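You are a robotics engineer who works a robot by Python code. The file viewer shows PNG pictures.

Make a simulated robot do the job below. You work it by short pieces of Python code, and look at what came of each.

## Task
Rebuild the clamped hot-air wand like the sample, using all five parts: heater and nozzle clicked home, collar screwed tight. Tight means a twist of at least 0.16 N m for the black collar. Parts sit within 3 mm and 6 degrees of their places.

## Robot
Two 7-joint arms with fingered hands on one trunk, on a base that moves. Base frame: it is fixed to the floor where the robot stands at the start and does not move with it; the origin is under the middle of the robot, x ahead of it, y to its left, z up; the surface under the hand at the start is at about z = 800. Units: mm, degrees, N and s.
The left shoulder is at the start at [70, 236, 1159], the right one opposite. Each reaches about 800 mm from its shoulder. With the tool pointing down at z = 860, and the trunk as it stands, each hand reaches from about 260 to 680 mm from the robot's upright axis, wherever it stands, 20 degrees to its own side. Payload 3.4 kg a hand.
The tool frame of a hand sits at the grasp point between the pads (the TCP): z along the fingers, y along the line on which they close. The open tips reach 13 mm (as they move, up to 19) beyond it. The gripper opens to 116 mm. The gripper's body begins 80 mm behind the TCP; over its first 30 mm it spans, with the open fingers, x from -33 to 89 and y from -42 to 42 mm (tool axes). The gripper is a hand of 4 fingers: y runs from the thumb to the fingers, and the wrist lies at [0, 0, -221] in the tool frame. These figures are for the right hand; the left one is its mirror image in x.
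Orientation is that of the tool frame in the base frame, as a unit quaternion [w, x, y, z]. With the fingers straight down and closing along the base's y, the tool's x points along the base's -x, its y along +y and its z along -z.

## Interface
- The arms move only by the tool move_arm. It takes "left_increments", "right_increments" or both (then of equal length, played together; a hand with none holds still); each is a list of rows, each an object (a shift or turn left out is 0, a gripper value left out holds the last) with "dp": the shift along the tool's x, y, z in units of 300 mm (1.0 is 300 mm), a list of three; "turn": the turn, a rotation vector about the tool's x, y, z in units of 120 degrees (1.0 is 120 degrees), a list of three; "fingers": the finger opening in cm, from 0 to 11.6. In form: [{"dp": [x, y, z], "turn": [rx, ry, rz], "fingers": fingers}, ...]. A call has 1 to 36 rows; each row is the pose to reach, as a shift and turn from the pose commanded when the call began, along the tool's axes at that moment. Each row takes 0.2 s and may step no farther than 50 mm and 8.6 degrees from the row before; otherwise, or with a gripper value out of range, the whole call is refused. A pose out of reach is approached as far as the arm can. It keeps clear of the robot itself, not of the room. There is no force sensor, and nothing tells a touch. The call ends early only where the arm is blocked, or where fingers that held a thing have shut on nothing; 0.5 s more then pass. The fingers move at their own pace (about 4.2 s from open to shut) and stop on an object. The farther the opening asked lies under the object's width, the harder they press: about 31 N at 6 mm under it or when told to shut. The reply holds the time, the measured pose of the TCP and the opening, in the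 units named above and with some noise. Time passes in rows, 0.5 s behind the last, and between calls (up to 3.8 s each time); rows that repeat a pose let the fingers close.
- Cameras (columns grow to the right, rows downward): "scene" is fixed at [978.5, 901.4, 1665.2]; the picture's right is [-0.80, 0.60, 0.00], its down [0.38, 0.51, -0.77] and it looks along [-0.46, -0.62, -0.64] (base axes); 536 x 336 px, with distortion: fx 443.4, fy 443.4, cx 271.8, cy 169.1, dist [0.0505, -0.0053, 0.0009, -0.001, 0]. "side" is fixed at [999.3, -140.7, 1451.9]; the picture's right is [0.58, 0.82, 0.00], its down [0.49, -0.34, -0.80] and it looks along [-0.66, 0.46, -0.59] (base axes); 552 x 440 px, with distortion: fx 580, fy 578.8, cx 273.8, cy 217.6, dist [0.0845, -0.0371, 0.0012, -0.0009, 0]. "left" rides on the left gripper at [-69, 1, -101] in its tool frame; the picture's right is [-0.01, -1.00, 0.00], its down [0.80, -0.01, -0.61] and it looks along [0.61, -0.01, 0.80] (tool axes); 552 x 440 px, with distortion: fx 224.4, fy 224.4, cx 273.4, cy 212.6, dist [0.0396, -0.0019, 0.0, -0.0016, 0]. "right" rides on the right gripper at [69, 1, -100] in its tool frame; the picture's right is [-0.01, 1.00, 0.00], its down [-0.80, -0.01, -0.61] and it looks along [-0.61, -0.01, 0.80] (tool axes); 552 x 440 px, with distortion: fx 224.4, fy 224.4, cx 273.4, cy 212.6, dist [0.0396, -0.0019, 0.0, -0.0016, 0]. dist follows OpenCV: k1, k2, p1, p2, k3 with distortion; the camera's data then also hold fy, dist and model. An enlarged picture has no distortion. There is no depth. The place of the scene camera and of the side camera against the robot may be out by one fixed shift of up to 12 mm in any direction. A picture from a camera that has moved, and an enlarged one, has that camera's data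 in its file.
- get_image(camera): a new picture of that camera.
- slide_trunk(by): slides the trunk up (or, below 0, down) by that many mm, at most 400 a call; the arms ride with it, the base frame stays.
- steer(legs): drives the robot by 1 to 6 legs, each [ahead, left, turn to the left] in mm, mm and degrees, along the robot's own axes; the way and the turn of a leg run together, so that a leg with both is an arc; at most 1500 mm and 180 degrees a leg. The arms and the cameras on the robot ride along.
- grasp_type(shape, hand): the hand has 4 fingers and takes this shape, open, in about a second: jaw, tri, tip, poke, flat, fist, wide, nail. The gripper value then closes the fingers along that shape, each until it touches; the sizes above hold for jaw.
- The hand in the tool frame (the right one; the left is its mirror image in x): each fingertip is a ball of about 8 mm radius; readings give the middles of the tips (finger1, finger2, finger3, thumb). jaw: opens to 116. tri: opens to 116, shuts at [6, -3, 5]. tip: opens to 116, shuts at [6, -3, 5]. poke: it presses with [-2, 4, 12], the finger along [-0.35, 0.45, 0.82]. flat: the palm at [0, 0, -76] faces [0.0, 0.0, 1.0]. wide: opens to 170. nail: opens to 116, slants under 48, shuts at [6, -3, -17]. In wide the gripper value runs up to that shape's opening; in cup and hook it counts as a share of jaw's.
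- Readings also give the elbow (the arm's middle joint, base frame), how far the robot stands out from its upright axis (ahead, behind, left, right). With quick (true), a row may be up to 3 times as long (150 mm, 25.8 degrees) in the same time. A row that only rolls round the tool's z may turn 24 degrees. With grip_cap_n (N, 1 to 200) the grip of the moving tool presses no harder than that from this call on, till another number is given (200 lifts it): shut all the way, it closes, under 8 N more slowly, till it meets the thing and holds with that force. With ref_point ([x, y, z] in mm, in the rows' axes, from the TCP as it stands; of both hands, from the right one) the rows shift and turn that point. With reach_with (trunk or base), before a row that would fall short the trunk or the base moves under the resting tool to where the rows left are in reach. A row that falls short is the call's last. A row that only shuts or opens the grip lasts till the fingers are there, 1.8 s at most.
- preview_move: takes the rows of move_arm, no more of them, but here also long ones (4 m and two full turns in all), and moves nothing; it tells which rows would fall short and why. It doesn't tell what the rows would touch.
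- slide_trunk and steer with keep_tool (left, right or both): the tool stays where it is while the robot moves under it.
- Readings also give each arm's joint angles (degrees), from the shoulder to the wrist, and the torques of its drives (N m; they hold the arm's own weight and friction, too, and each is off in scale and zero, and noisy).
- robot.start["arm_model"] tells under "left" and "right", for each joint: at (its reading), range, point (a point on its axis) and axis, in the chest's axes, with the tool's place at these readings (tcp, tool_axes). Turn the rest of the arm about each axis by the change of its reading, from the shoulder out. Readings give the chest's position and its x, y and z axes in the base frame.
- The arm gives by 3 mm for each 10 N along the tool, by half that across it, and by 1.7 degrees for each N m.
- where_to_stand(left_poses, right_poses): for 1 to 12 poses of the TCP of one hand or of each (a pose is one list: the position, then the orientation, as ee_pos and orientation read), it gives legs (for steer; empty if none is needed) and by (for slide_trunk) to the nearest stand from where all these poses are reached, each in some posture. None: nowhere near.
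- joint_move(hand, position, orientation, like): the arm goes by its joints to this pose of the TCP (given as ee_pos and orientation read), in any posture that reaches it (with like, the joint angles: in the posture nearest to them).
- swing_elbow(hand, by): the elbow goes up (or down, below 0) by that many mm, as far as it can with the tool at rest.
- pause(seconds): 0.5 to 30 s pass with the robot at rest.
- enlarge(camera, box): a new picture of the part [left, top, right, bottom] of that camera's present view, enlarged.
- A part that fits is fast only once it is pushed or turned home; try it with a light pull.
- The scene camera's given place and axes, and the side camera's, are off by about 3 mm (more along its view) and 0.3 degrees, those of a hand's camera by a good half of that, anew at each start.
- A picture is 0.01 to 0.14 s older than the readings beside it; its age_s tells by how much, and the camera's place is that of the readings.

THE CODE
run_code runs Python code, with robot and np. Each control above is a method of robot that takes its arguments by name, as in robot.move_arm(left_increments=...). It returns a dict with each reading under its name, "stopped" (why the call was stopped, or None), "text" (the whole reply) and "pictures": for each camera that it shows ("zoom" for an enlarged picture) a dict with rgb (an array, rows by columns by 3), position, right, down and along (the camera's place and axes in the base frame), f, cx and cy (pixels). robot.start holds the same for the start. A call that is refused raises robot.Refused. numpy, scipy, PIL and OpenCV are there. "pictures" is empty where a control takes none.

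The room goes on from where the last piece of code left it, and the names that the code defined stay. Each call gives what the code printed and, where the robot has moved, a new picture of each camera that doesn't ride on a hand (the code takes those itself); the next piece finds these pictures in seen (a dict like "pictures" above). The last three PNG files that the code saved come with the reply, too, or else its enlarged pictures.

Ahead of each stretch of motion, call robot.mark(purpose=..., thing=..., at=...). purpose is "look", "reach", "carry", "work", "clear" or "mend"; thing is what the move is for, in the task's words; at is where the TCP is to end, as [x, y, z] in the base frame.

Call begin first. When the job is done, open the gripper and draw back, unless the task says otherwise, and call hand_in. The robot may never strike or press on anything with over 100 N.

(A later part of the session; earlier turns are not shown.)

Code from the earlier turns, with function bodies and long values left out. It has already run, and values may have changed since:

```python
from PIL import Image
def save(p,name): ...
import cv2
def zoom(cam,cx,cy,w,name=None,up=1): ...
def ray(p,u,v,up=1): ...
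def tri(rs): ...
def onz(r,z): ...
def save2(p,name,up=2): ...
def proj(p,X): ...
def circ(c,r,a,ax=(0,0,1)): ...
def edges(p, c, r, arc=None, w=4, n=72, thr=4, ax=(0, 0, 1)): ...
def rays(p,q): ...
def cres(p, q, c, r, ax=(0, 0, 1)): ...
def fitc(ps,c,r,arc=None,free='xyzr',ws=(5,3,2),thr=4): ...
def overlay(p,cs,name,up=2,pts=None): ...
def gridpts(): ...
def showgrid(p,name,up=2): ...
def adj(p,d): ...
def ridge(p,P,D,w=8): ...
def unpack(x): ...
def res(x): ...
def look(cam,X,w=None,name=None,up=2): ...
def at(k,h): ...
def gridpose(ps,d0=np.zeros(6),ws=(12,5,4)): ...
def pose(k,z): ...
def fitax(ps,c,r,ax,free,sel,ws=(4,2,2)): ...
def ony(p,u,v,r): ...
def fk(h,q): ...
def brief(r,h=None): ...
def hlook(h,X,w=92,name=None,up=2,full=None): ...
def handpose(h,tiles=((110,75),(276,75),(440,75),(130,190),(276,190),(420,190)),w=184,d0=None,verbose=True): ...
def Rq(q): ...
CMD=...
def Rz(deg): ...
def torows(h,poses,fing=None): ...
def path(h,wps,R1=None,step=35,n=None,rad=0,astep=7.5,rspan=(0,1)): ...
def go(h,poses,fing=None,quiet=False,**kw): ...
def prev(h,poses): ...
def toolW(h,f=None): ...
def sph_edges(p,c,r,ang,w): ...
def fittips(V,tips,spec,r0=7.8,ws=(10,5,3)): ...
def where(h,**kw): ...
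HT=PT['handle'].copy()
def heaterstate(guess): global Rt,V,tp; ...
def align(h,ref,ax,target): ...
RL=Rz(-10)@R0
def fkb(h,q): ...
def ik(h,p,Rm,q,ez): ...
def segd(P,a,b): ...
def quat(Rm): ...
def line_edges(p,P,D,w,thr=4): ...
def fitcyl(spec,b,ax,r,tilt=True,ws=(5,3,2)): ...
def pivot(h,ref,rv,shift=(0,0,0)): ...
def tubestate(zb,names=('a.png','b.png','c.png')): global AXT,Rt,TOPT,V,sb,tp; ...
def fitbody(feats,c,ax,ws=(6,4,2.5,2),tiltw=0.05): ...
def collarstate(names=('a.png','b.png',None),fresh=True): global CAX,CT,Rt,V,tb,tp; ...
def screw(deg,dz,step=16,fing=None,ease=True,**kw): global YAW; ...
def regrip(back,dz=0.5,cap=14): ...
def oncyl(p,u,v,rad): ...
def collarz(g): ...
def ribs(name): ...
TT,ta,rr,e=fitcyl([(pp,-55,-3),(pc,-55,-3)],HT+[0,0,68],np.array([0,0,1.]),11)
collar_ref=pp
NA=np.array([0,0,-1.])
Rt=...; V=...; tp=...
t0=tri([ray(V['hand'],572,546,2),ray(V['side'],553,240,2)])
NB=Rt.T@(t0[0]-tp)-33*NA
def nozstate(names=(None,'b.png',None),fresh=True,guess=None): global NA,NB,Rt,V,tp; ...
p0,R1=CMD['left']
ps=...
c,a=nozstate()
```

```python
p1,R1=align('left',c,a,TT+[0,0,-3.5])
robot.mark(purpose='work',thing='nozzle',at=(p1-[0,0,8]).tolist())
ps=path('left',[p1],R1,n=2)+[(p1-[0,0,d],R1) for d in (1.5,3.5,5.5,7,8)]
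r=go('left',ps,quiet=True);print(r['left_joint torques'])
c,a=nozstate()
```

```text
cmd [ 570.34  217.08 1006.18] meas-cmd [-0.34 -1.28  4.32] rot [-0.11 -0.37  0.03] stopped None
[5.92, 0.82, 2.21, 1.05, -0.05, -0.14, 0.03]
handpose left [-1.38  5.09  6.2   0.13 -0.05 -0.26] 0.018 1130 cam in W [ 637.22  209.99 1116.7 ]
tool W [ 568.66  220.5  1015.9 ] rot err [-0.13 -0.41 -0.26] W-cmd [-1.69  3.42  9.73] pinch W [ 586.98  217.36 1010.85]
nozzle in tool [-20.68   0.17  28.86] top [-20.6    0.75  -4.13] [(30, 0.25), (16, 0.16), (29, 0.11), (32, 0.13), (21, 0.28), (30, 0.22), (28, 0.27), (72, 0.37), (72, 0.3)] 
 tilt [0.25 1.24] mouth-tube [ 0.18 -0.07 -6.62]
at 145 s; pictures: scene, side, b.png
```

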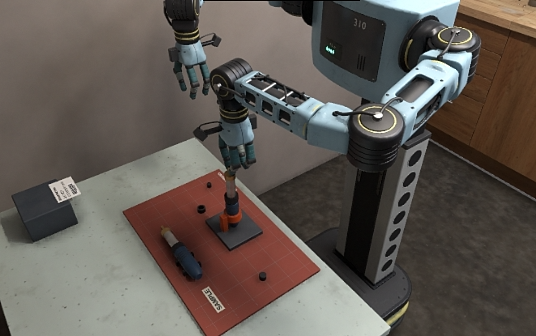

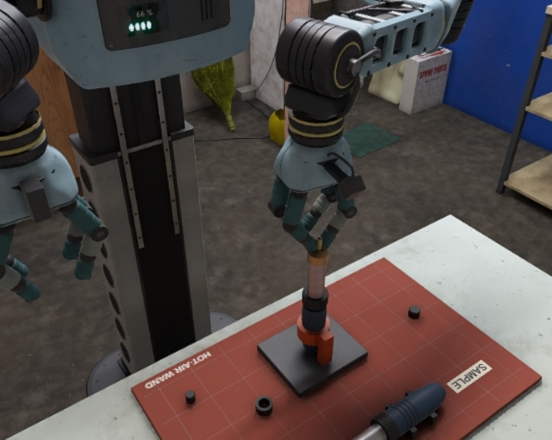

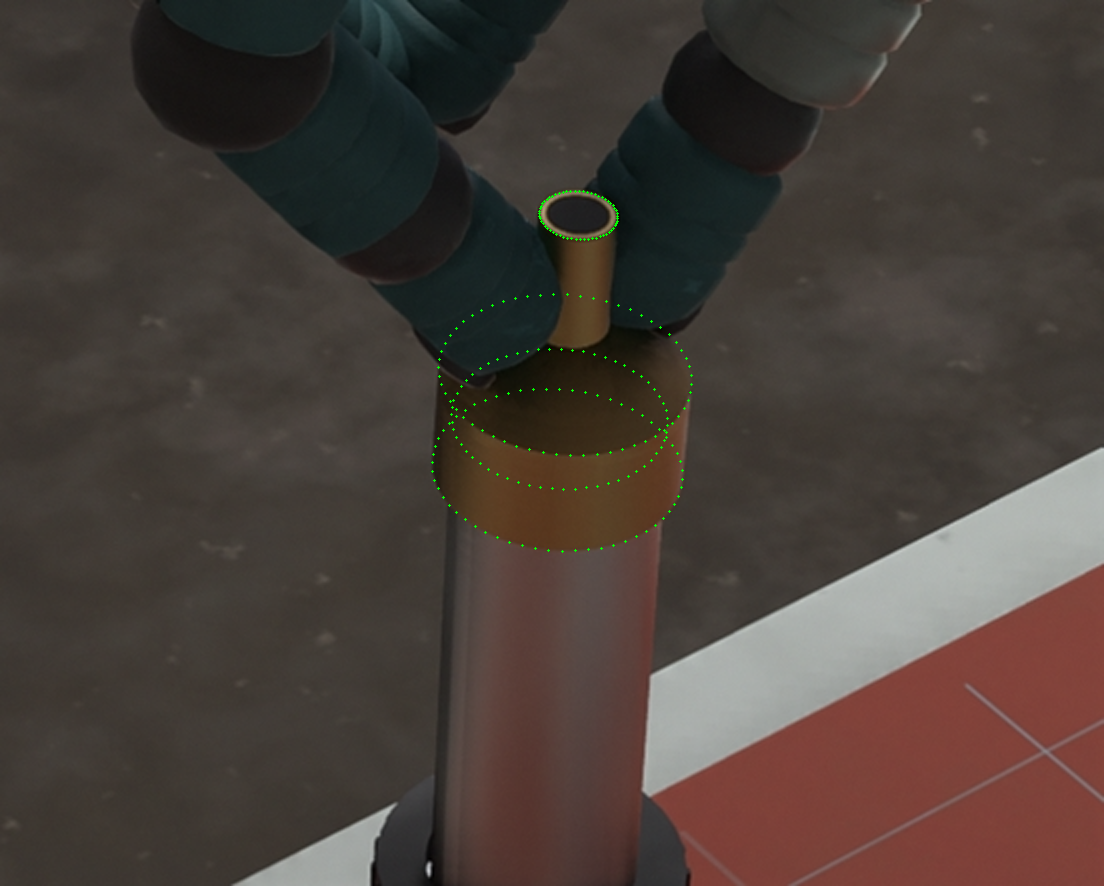

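```python
p0,R1=CMD['left']
ps=[(p0+d,R1) for d in np.array([[0,-.2,-.3],[0,-.3,-1.5],[0,-.3,-3],[0,-.3,-4.5],[0,-.3,-5.8]])]
r=go('left',ps,0,quiet=True,grip_cap_n=20);print(r['left_joint torques'])
c,a=nozstate()
```

```text
cmd [ 570.34  216.78 1000.38] meas-cmd [-1.64 -0.68  4.92] rot [-0.   -0.49  0.14] stopped None
[5.21, 0.17, 1.68, 1.05, 0.26, 0.2, 0.02]
handpose left [-1.53  4.37  6.02  0.11  0.11 -0.23] 0.019 1137 cam in W [ 637.17  209.37 1112.42]
tool W [ 568.77  219.9  1011.52] rot err [-0.08 -0.51 -0.21] W-cmd [-1.58  3.12 11.14] pinch W [ 587.1   216.78 1006.49]
nozzle in tool [-20.47   0.54  28.74] top [-20.89   0.65  -4.25] [(31, 0.35), (14, 0.16), (30, 0.16), (32, 0.15), (21, 0.21), (31, 0.41), (28, 0.46), (72, 0.4), (72, 0.35)] 
 tilt [0.86 0.23] mouth-tube [  0.2   -0.23 -10.86]
at 146 s; pictures: scene, side, b.png
```

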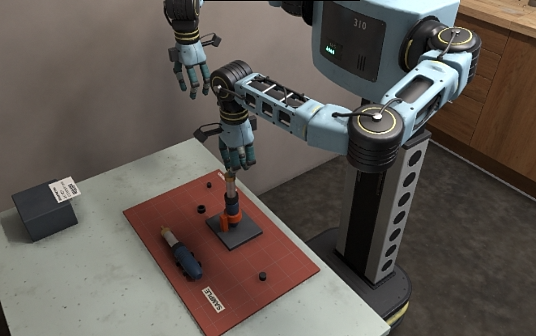

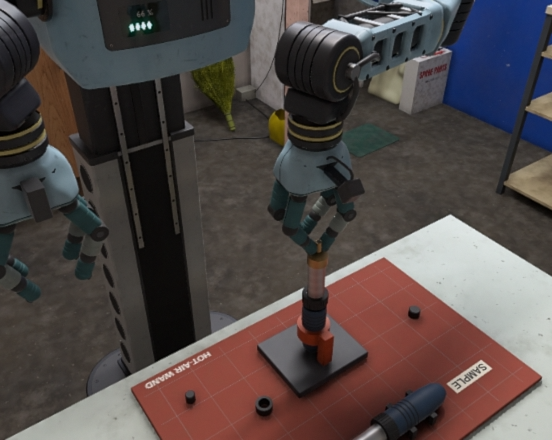

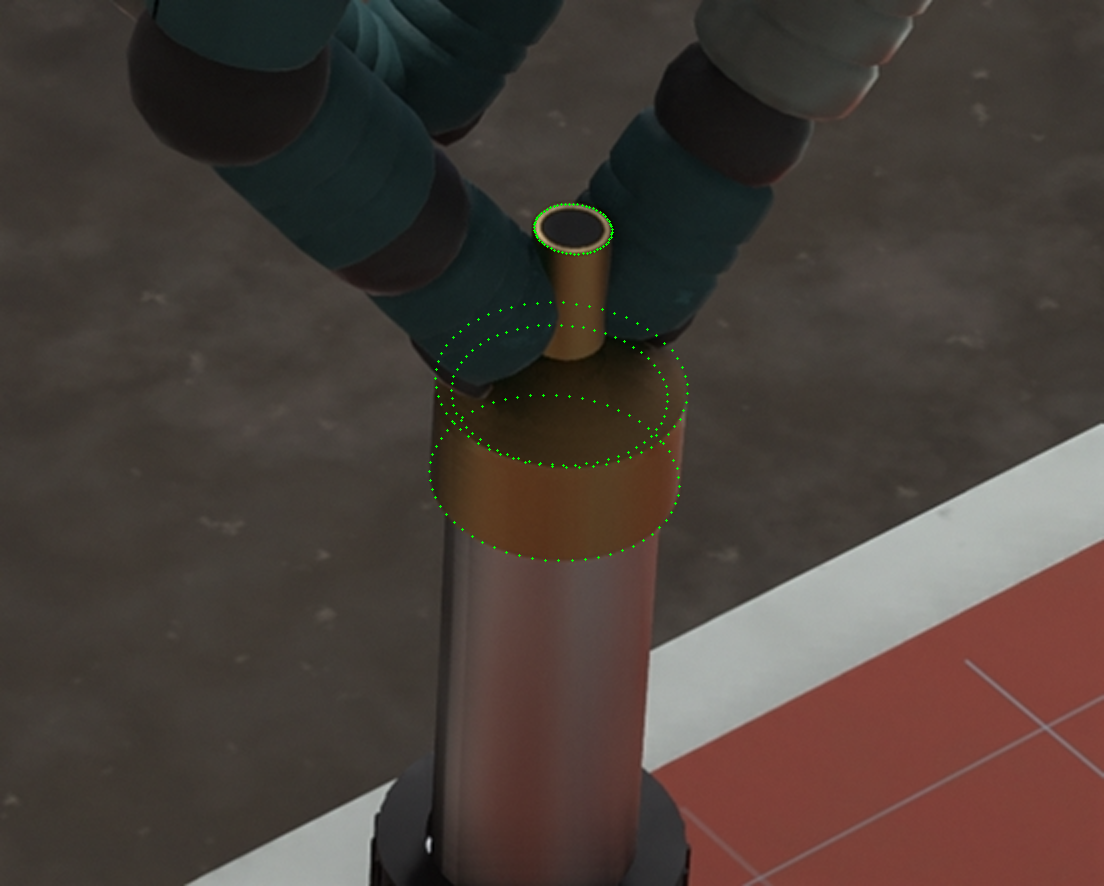

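```python
p0,R1=CMD['left']
r=go('left',[(p0+[-.2,0,-1.3],R1),(p0+[-.3,0,-2.6],R1)],quiet=True);print(r['left_joint torques'])
c,a=nozstate()
```

```text
cmd [570.04 216.78 997.78] meas-cmd [-1.44 -0.58  7.32] rot [-0.02 -0.72  0.03] stopped None
[3.35, -0.25, 0.36, 0.68, 0.37, 0.17, 0.06]
handpose left [-1.09  3.88  6.18  0.13  0.03 -0.22] 0.017 1077 cam in W [ 636.41  209.68 1112.48]
tool W [ 568.54  220.15 1011.22] rot err [-0.13 -0.8  -0.22] W-cmd [-1.5   3.36 13.44] pinch W [ 586.9   217.02 1006.29]
nozzle in tool [-20.59   0.52  28.73] top [-20.78   0.53  -4.27] [(29, 0.25), (17, 0.14), (30, 0.15), (32, 0.15), (21, 0.26), (31, 0.25), (28, 0.28), (72, 0.39), (72, 0.3)] 
 tilt [0.14 0.2 ] mouth-tube [  0.23  -0.06 -11.04]
at 147 s; pictures: scene, side, b.png
```

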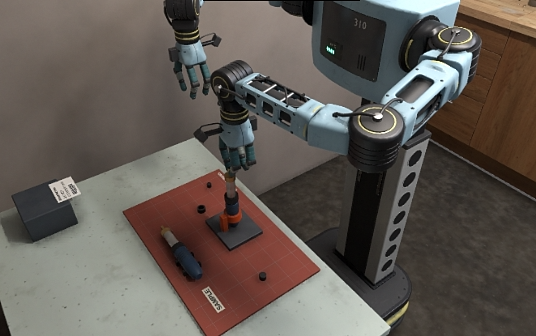

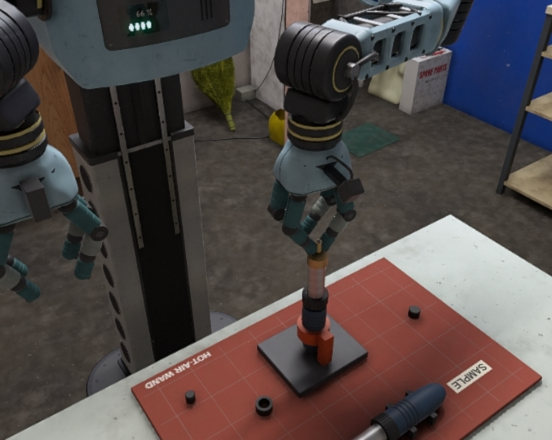

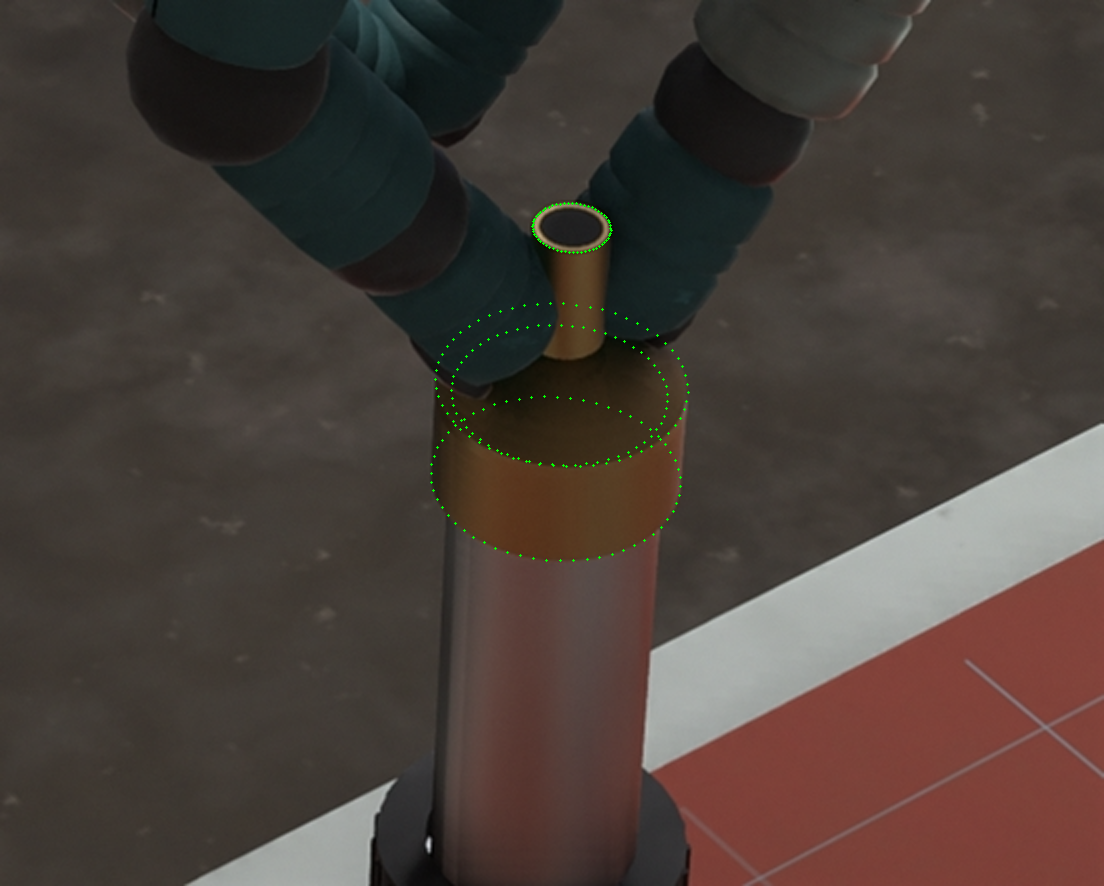

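```python
p0,R1=CMD['left']
robot.mark(purpose='work',thing='nozzle',at=(p0+[0,0,10.6]).tolist())
r=go('left',[(p0+[0,0,d],R1) for d in (3,6.5,9,10.6)],quiet=True);print(r['left_joint torques'])
c,a=nozstate(guess=(c,a))
```

```text
cmd [ 570.04  216.78 1008.38] meas-cmd [ 0.26 -1.08 -0.68] rot [ 0.16  0.07 -0.09] stopped None
[9.26, -0.62, 4.83, 1.25, -0.04, 0.02, -0.01]
handpose left [-1.49  5.53  5.34  0.08 -0.07 -0.29] 0.018 1109 cam in W [ 638.01  209.43 1113.34]
tool W [ 568.76  220.27 1013.06] rot err [ 0.04 -0.01 -0.28] W-cmd [-1.29  3.48  4.68] pinch W [ 587.04  217.14 1007.87]
nozzle in tool [-20.91   0.52  30.01] top [-20.64   0.58  -2.98] [(31, 0.29), (18, 0.15), (29, 0.14), (32, 0.16), (22, 0.25), (31, 0.33), (28, 0.36), (72, 0.38), (72, 0.32)] 
 tilt [0.16 0.25] mouth-tube [  0.35   0.07 -10.77]
at 148 s; pictures: scene, side, b.png
```

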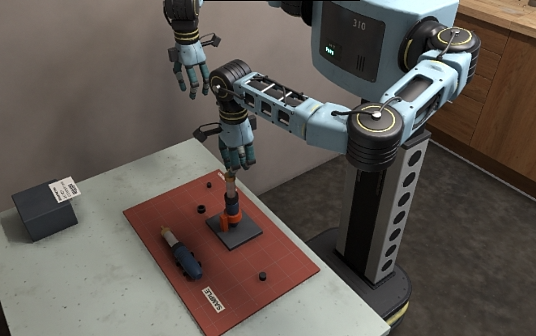

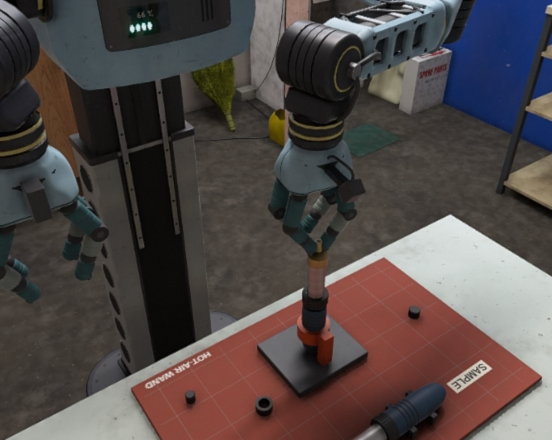

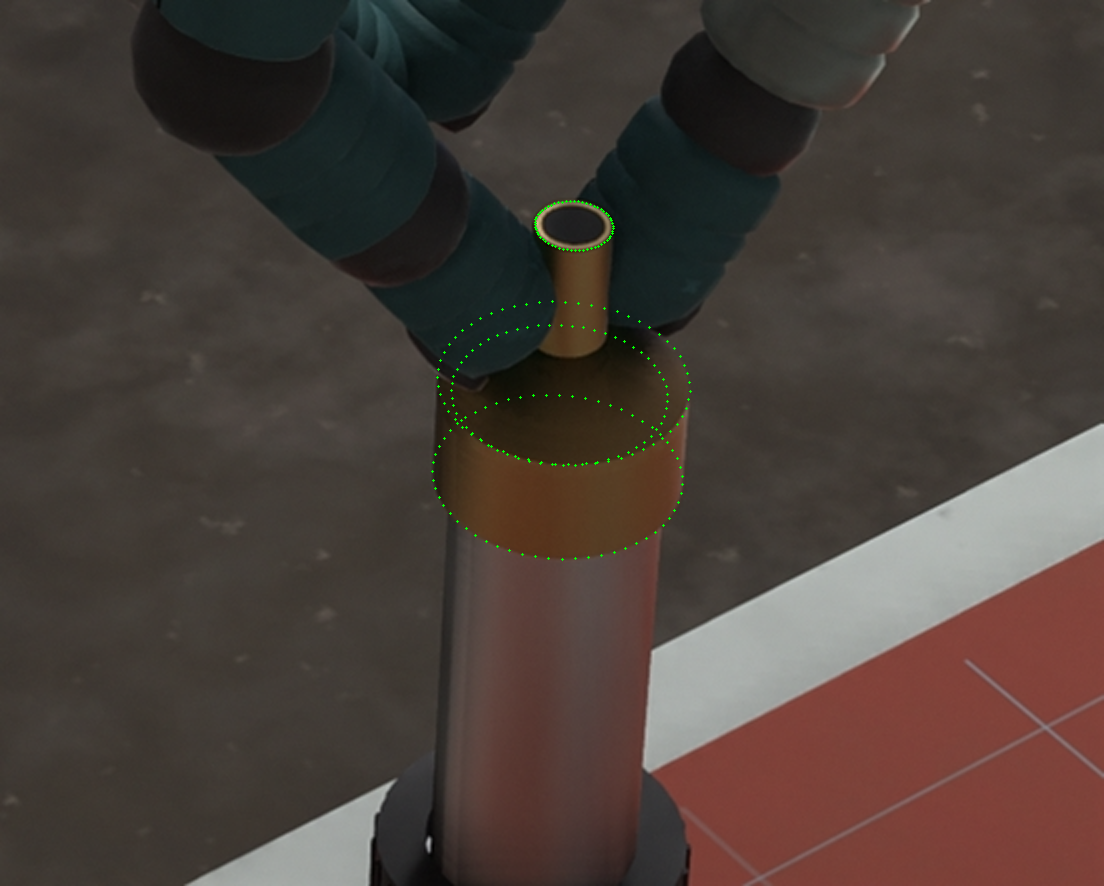

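```python
p0,R1=CMD['left']
r=go('left',[(p0+[0,0,1.2],R1)],quiet=True);print(r['left_joint torques'])
c,a=nozstate(guess=(c,a))
```

```text
cmd [ 570.04  216.78 1009.58] meas-cmd [-0.04 -1.08 -1.38] rot [0.17 0.18 0.03] stopped None
[10.26, -0.07, 5.74, 1.87, -0.15, -0.1, 0.01]
handpose left [-1.32  4.53  6.15  0.12 -0.2  -0.19] 0.016 1192 cam in W [ 637.88  209.33 1113.75]
tool W [ 568.42  220.22 1013.62] rot err [ 0.06  0.11 -0.3 ] W-cmd [-1.62  3.44  4.04] pinch W [ 586.69  217.09 1008.39]
nozzle in tool [-21.23   0.68  30.46] top [-20.86   0.73  -2.54] [(31, 0.24), (18, 0.07), (29, 0.12), (32, 0.12), (22, 0.34), (31, 0.22), (27, 0.3), (72, 0.35), (72, 0.23)] 
 tilt [0.12 0.23] mouth-tube [  0.29   0.13 -10.71]
at 149 s; pictures: scene, side, b.png
```

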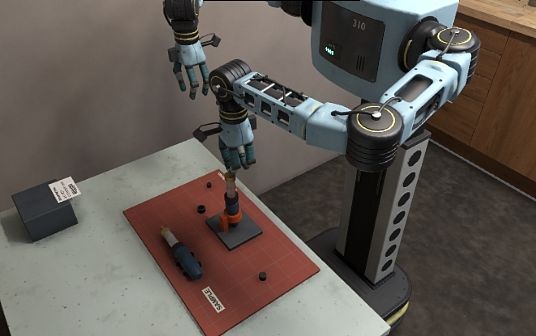

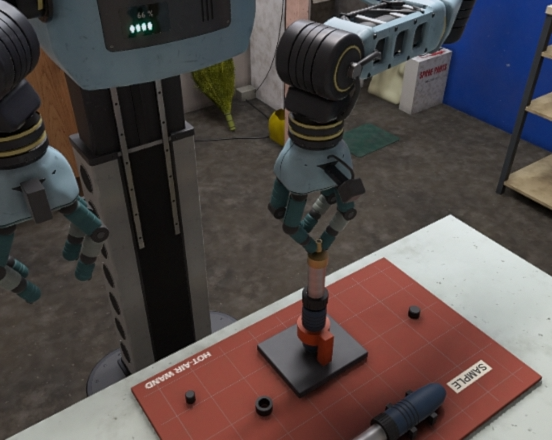

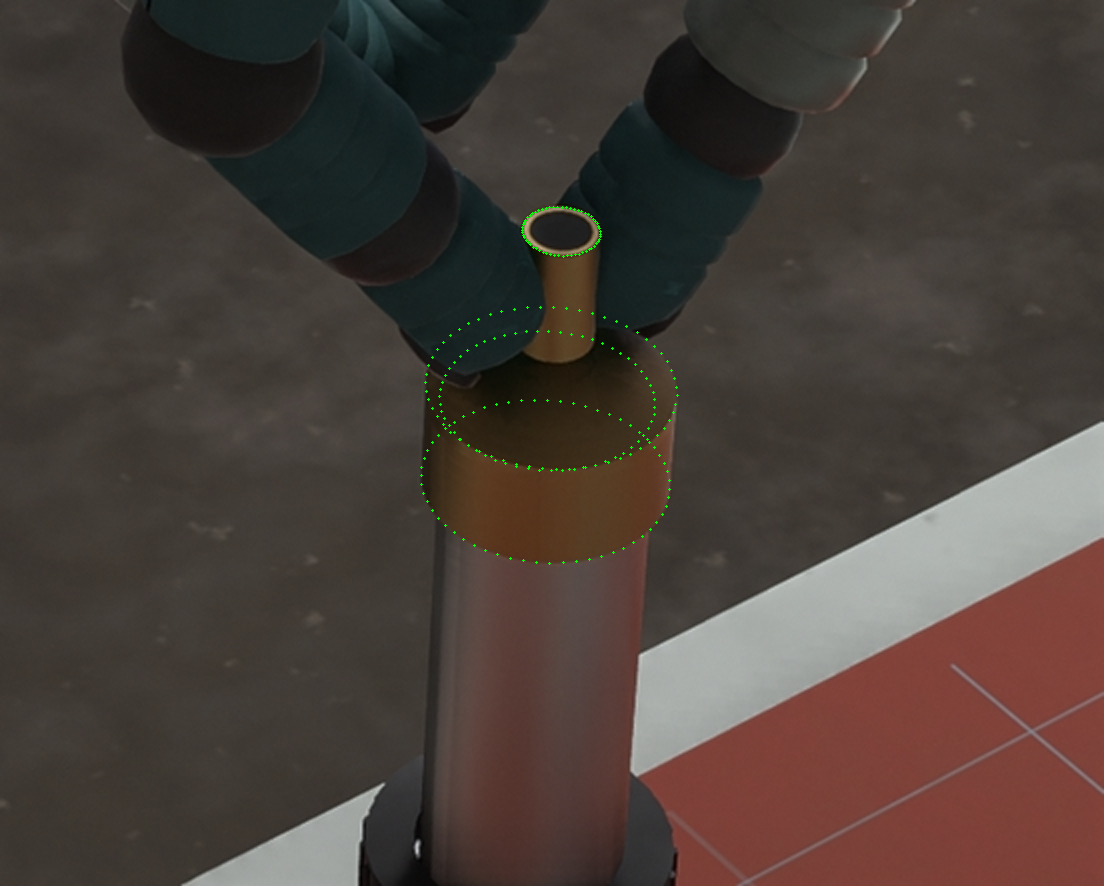

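```python
p0,R1=CMD['left'];park=np.array([500,400,1100.])
robot.mark(purpose='clear',thing='nozzle',at=park.tolist())
r=go('left',[(p0+[0,0,-1.5],R1)]*2,30,quiet=True)
p0=CMD['left'][0]
ps=path('left',[p0+[0,0,70],park],RL,n=11,rad=42)
t=robot.preview_move(left_increments=torows('left',ps))['text'];print(t,r['left_opening'])
if t.startswith('every') and r['left_opening']>20:
    r=go('left',ps,80)
pp=look('side',HT+[0,0,35],110,'a.png');pc=look('scene',HT+[0,0,35],100,'b.png')
fe=[(pp,12.6,12.8,(-100,100)),(pp,0,12.8,(-80,80)),(pp,19.2,3.9,(-70,70)),(pc,0,12.8,(-80,80)),(pc,12.6,12.8,(-100,100)),(pp,33,3.15,None),(pc,33,3.15,None)]
c,a,e=fitbody(fe,TT-[0,0,10.9],np.array([0,0,1.]),ws=(3,2,2));print('nozzle',c-HT,np.degrees(a[:2]),e)
cc=fitc([pp,pc],HT+[0,0,6.1],16.6,(-120,120),free='xyz',ws=(2,2))[0][:3];print('collar',cc-HT,'tip to collar',c[2]+33-cc[2])
b_,a_,rr,e=fitcyl([(pp,10,45),(pc,10,45)],HT,np.array([0,0,1.]),11);print('tube',b_-HT,np.degrees(a_[:2]))
p2=look('side',HT+[0,0,25],92)
im=np.hstack([np.asarray(collar_ref['rgb'])[270:410,180:360],np.asarray(p2['rgb'])[270:410,180:360]]).astype(float)
Image.fromarray(cv2.resize((255*np.clip(im/90,0,1)**.6).astype('uint8'),None,fx=3,fy=3,interpolation=cv2.INTER_CUBIC)).save('c.png')
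```

```text
cmd [ 570.04  216.78 1008.08] meas-cmd [ 0.56 -0.68  0.12] rot [ 0.15 -0.05  0.03] stopped None
every row is in reach
left fingertips at the last pose, as now bent (base frame): [[522.0, 419.0, 1095.0], [484.0, 423.0, 1096.0], [477.0, 383.0, 1096.0], [513.0, 374.0, 1096.0]] 28.9
t 152.2 stopped None
left [499.1, 400.3, 1100.4] [0.002, 0.088, 0.996, 0.0] open 79.2 jaw 
  tips [[-18.8, 46.7, 5.1], [19.1, 47.9, 4.7], [18.9, -47.9, 5.4], [-17.6, -48.3, 4.1]] 
  q [86.9, 58.5, -73.7, 127.8, 97.0, -101.7, 149.8] tq [6.69, 0.67, 3.79, 0.03, -0.08, -0.04, 0.07] elbow [364.6, 669.0, 1256.6]
base [130.2, 213.0, -0.1] chest [133.3, 213.4, 1258.1]
cmd [ 500.  400. 1100.] meas-cmd [-0.9  0.3  0.4] rot [-0.02 -0.23 -0.1 ] stopped None
nozzle [-0.24  0.31 56.97] [0.1  0.29] [(36, 0.17), (32, 0.14), (26, 0.09), (31, 0.1), (34, 0.17), (60, 0.08), (72, 0.14)]
collar [-0.2   0.04  6.16] tip to collar 83.80258375393726
tube [-0.28  0.34  0.  ] [ 0.1 -0. ]
at 152 s; pictures: scene, side, a.png, b.png, c.png
```

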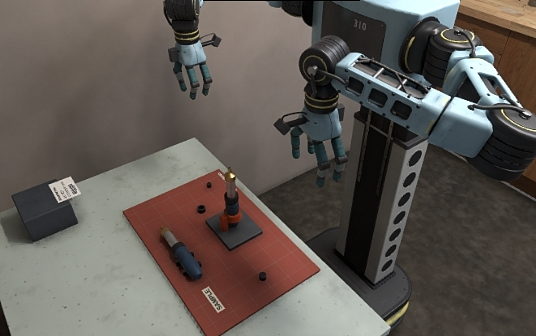

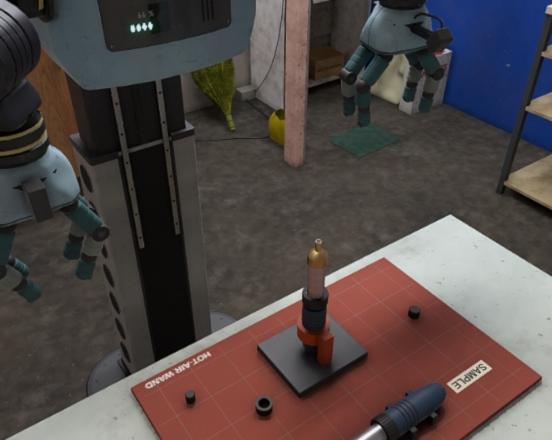

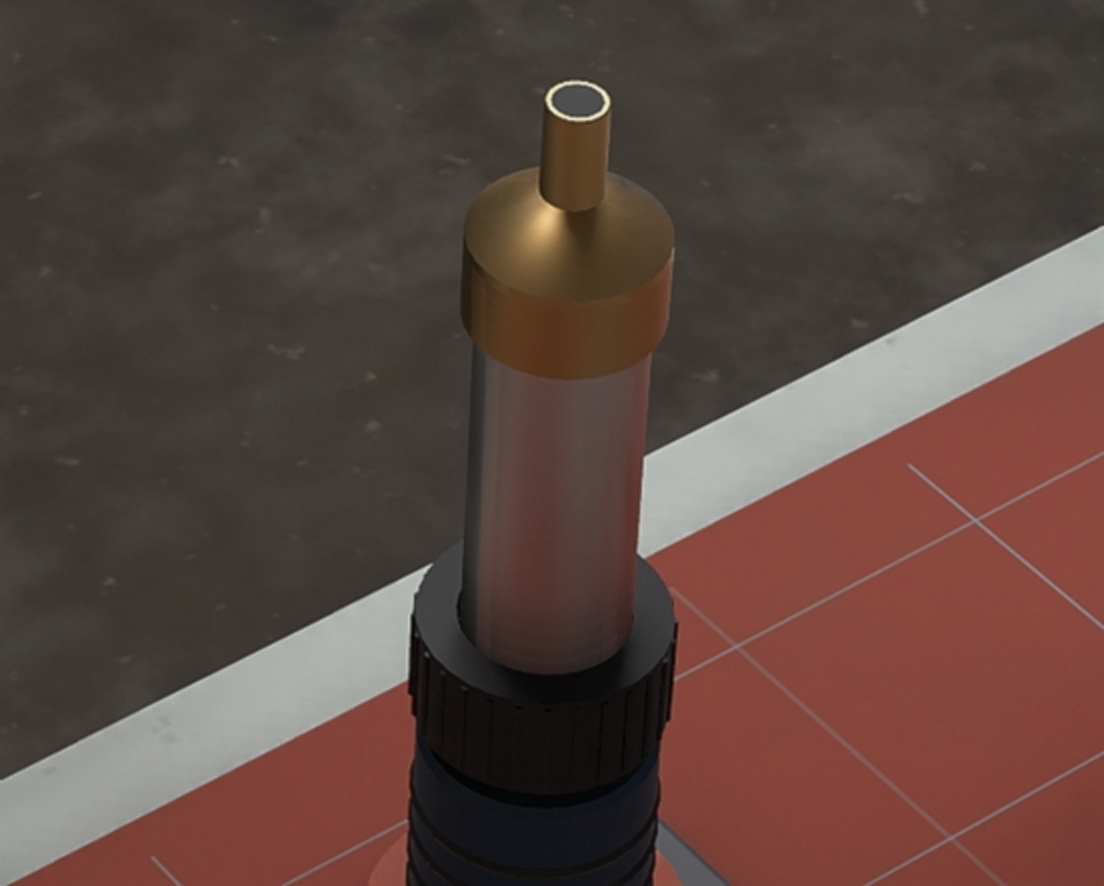

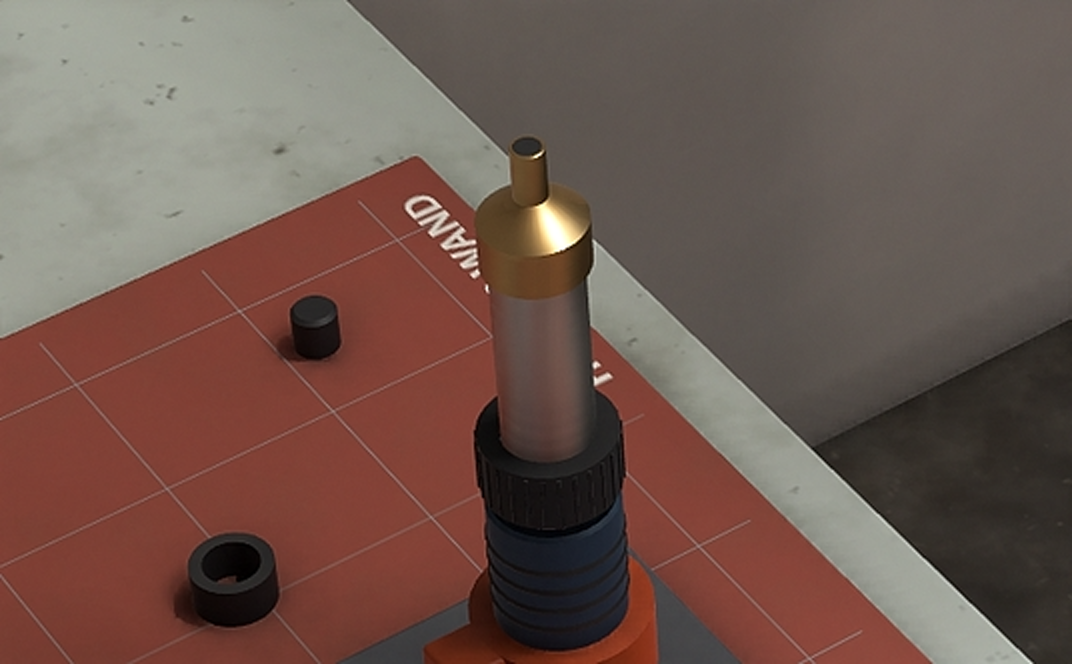

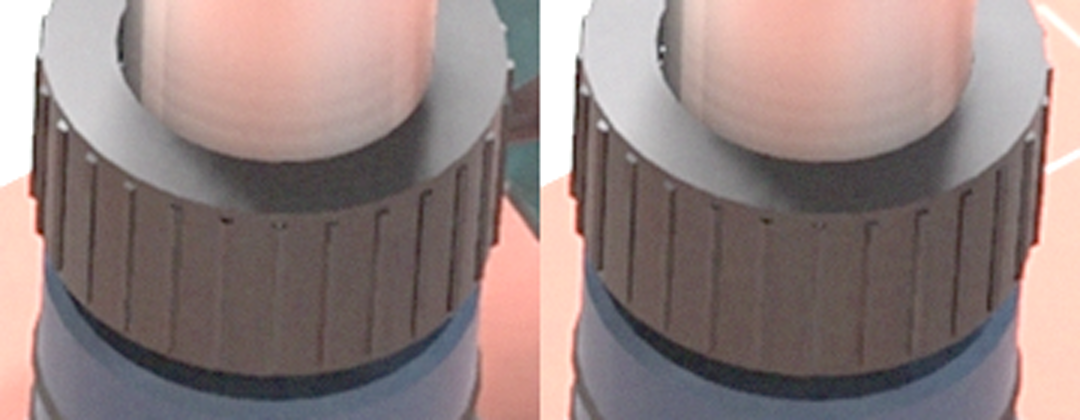

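Request:
hand_in()

```text
Handed in.
```

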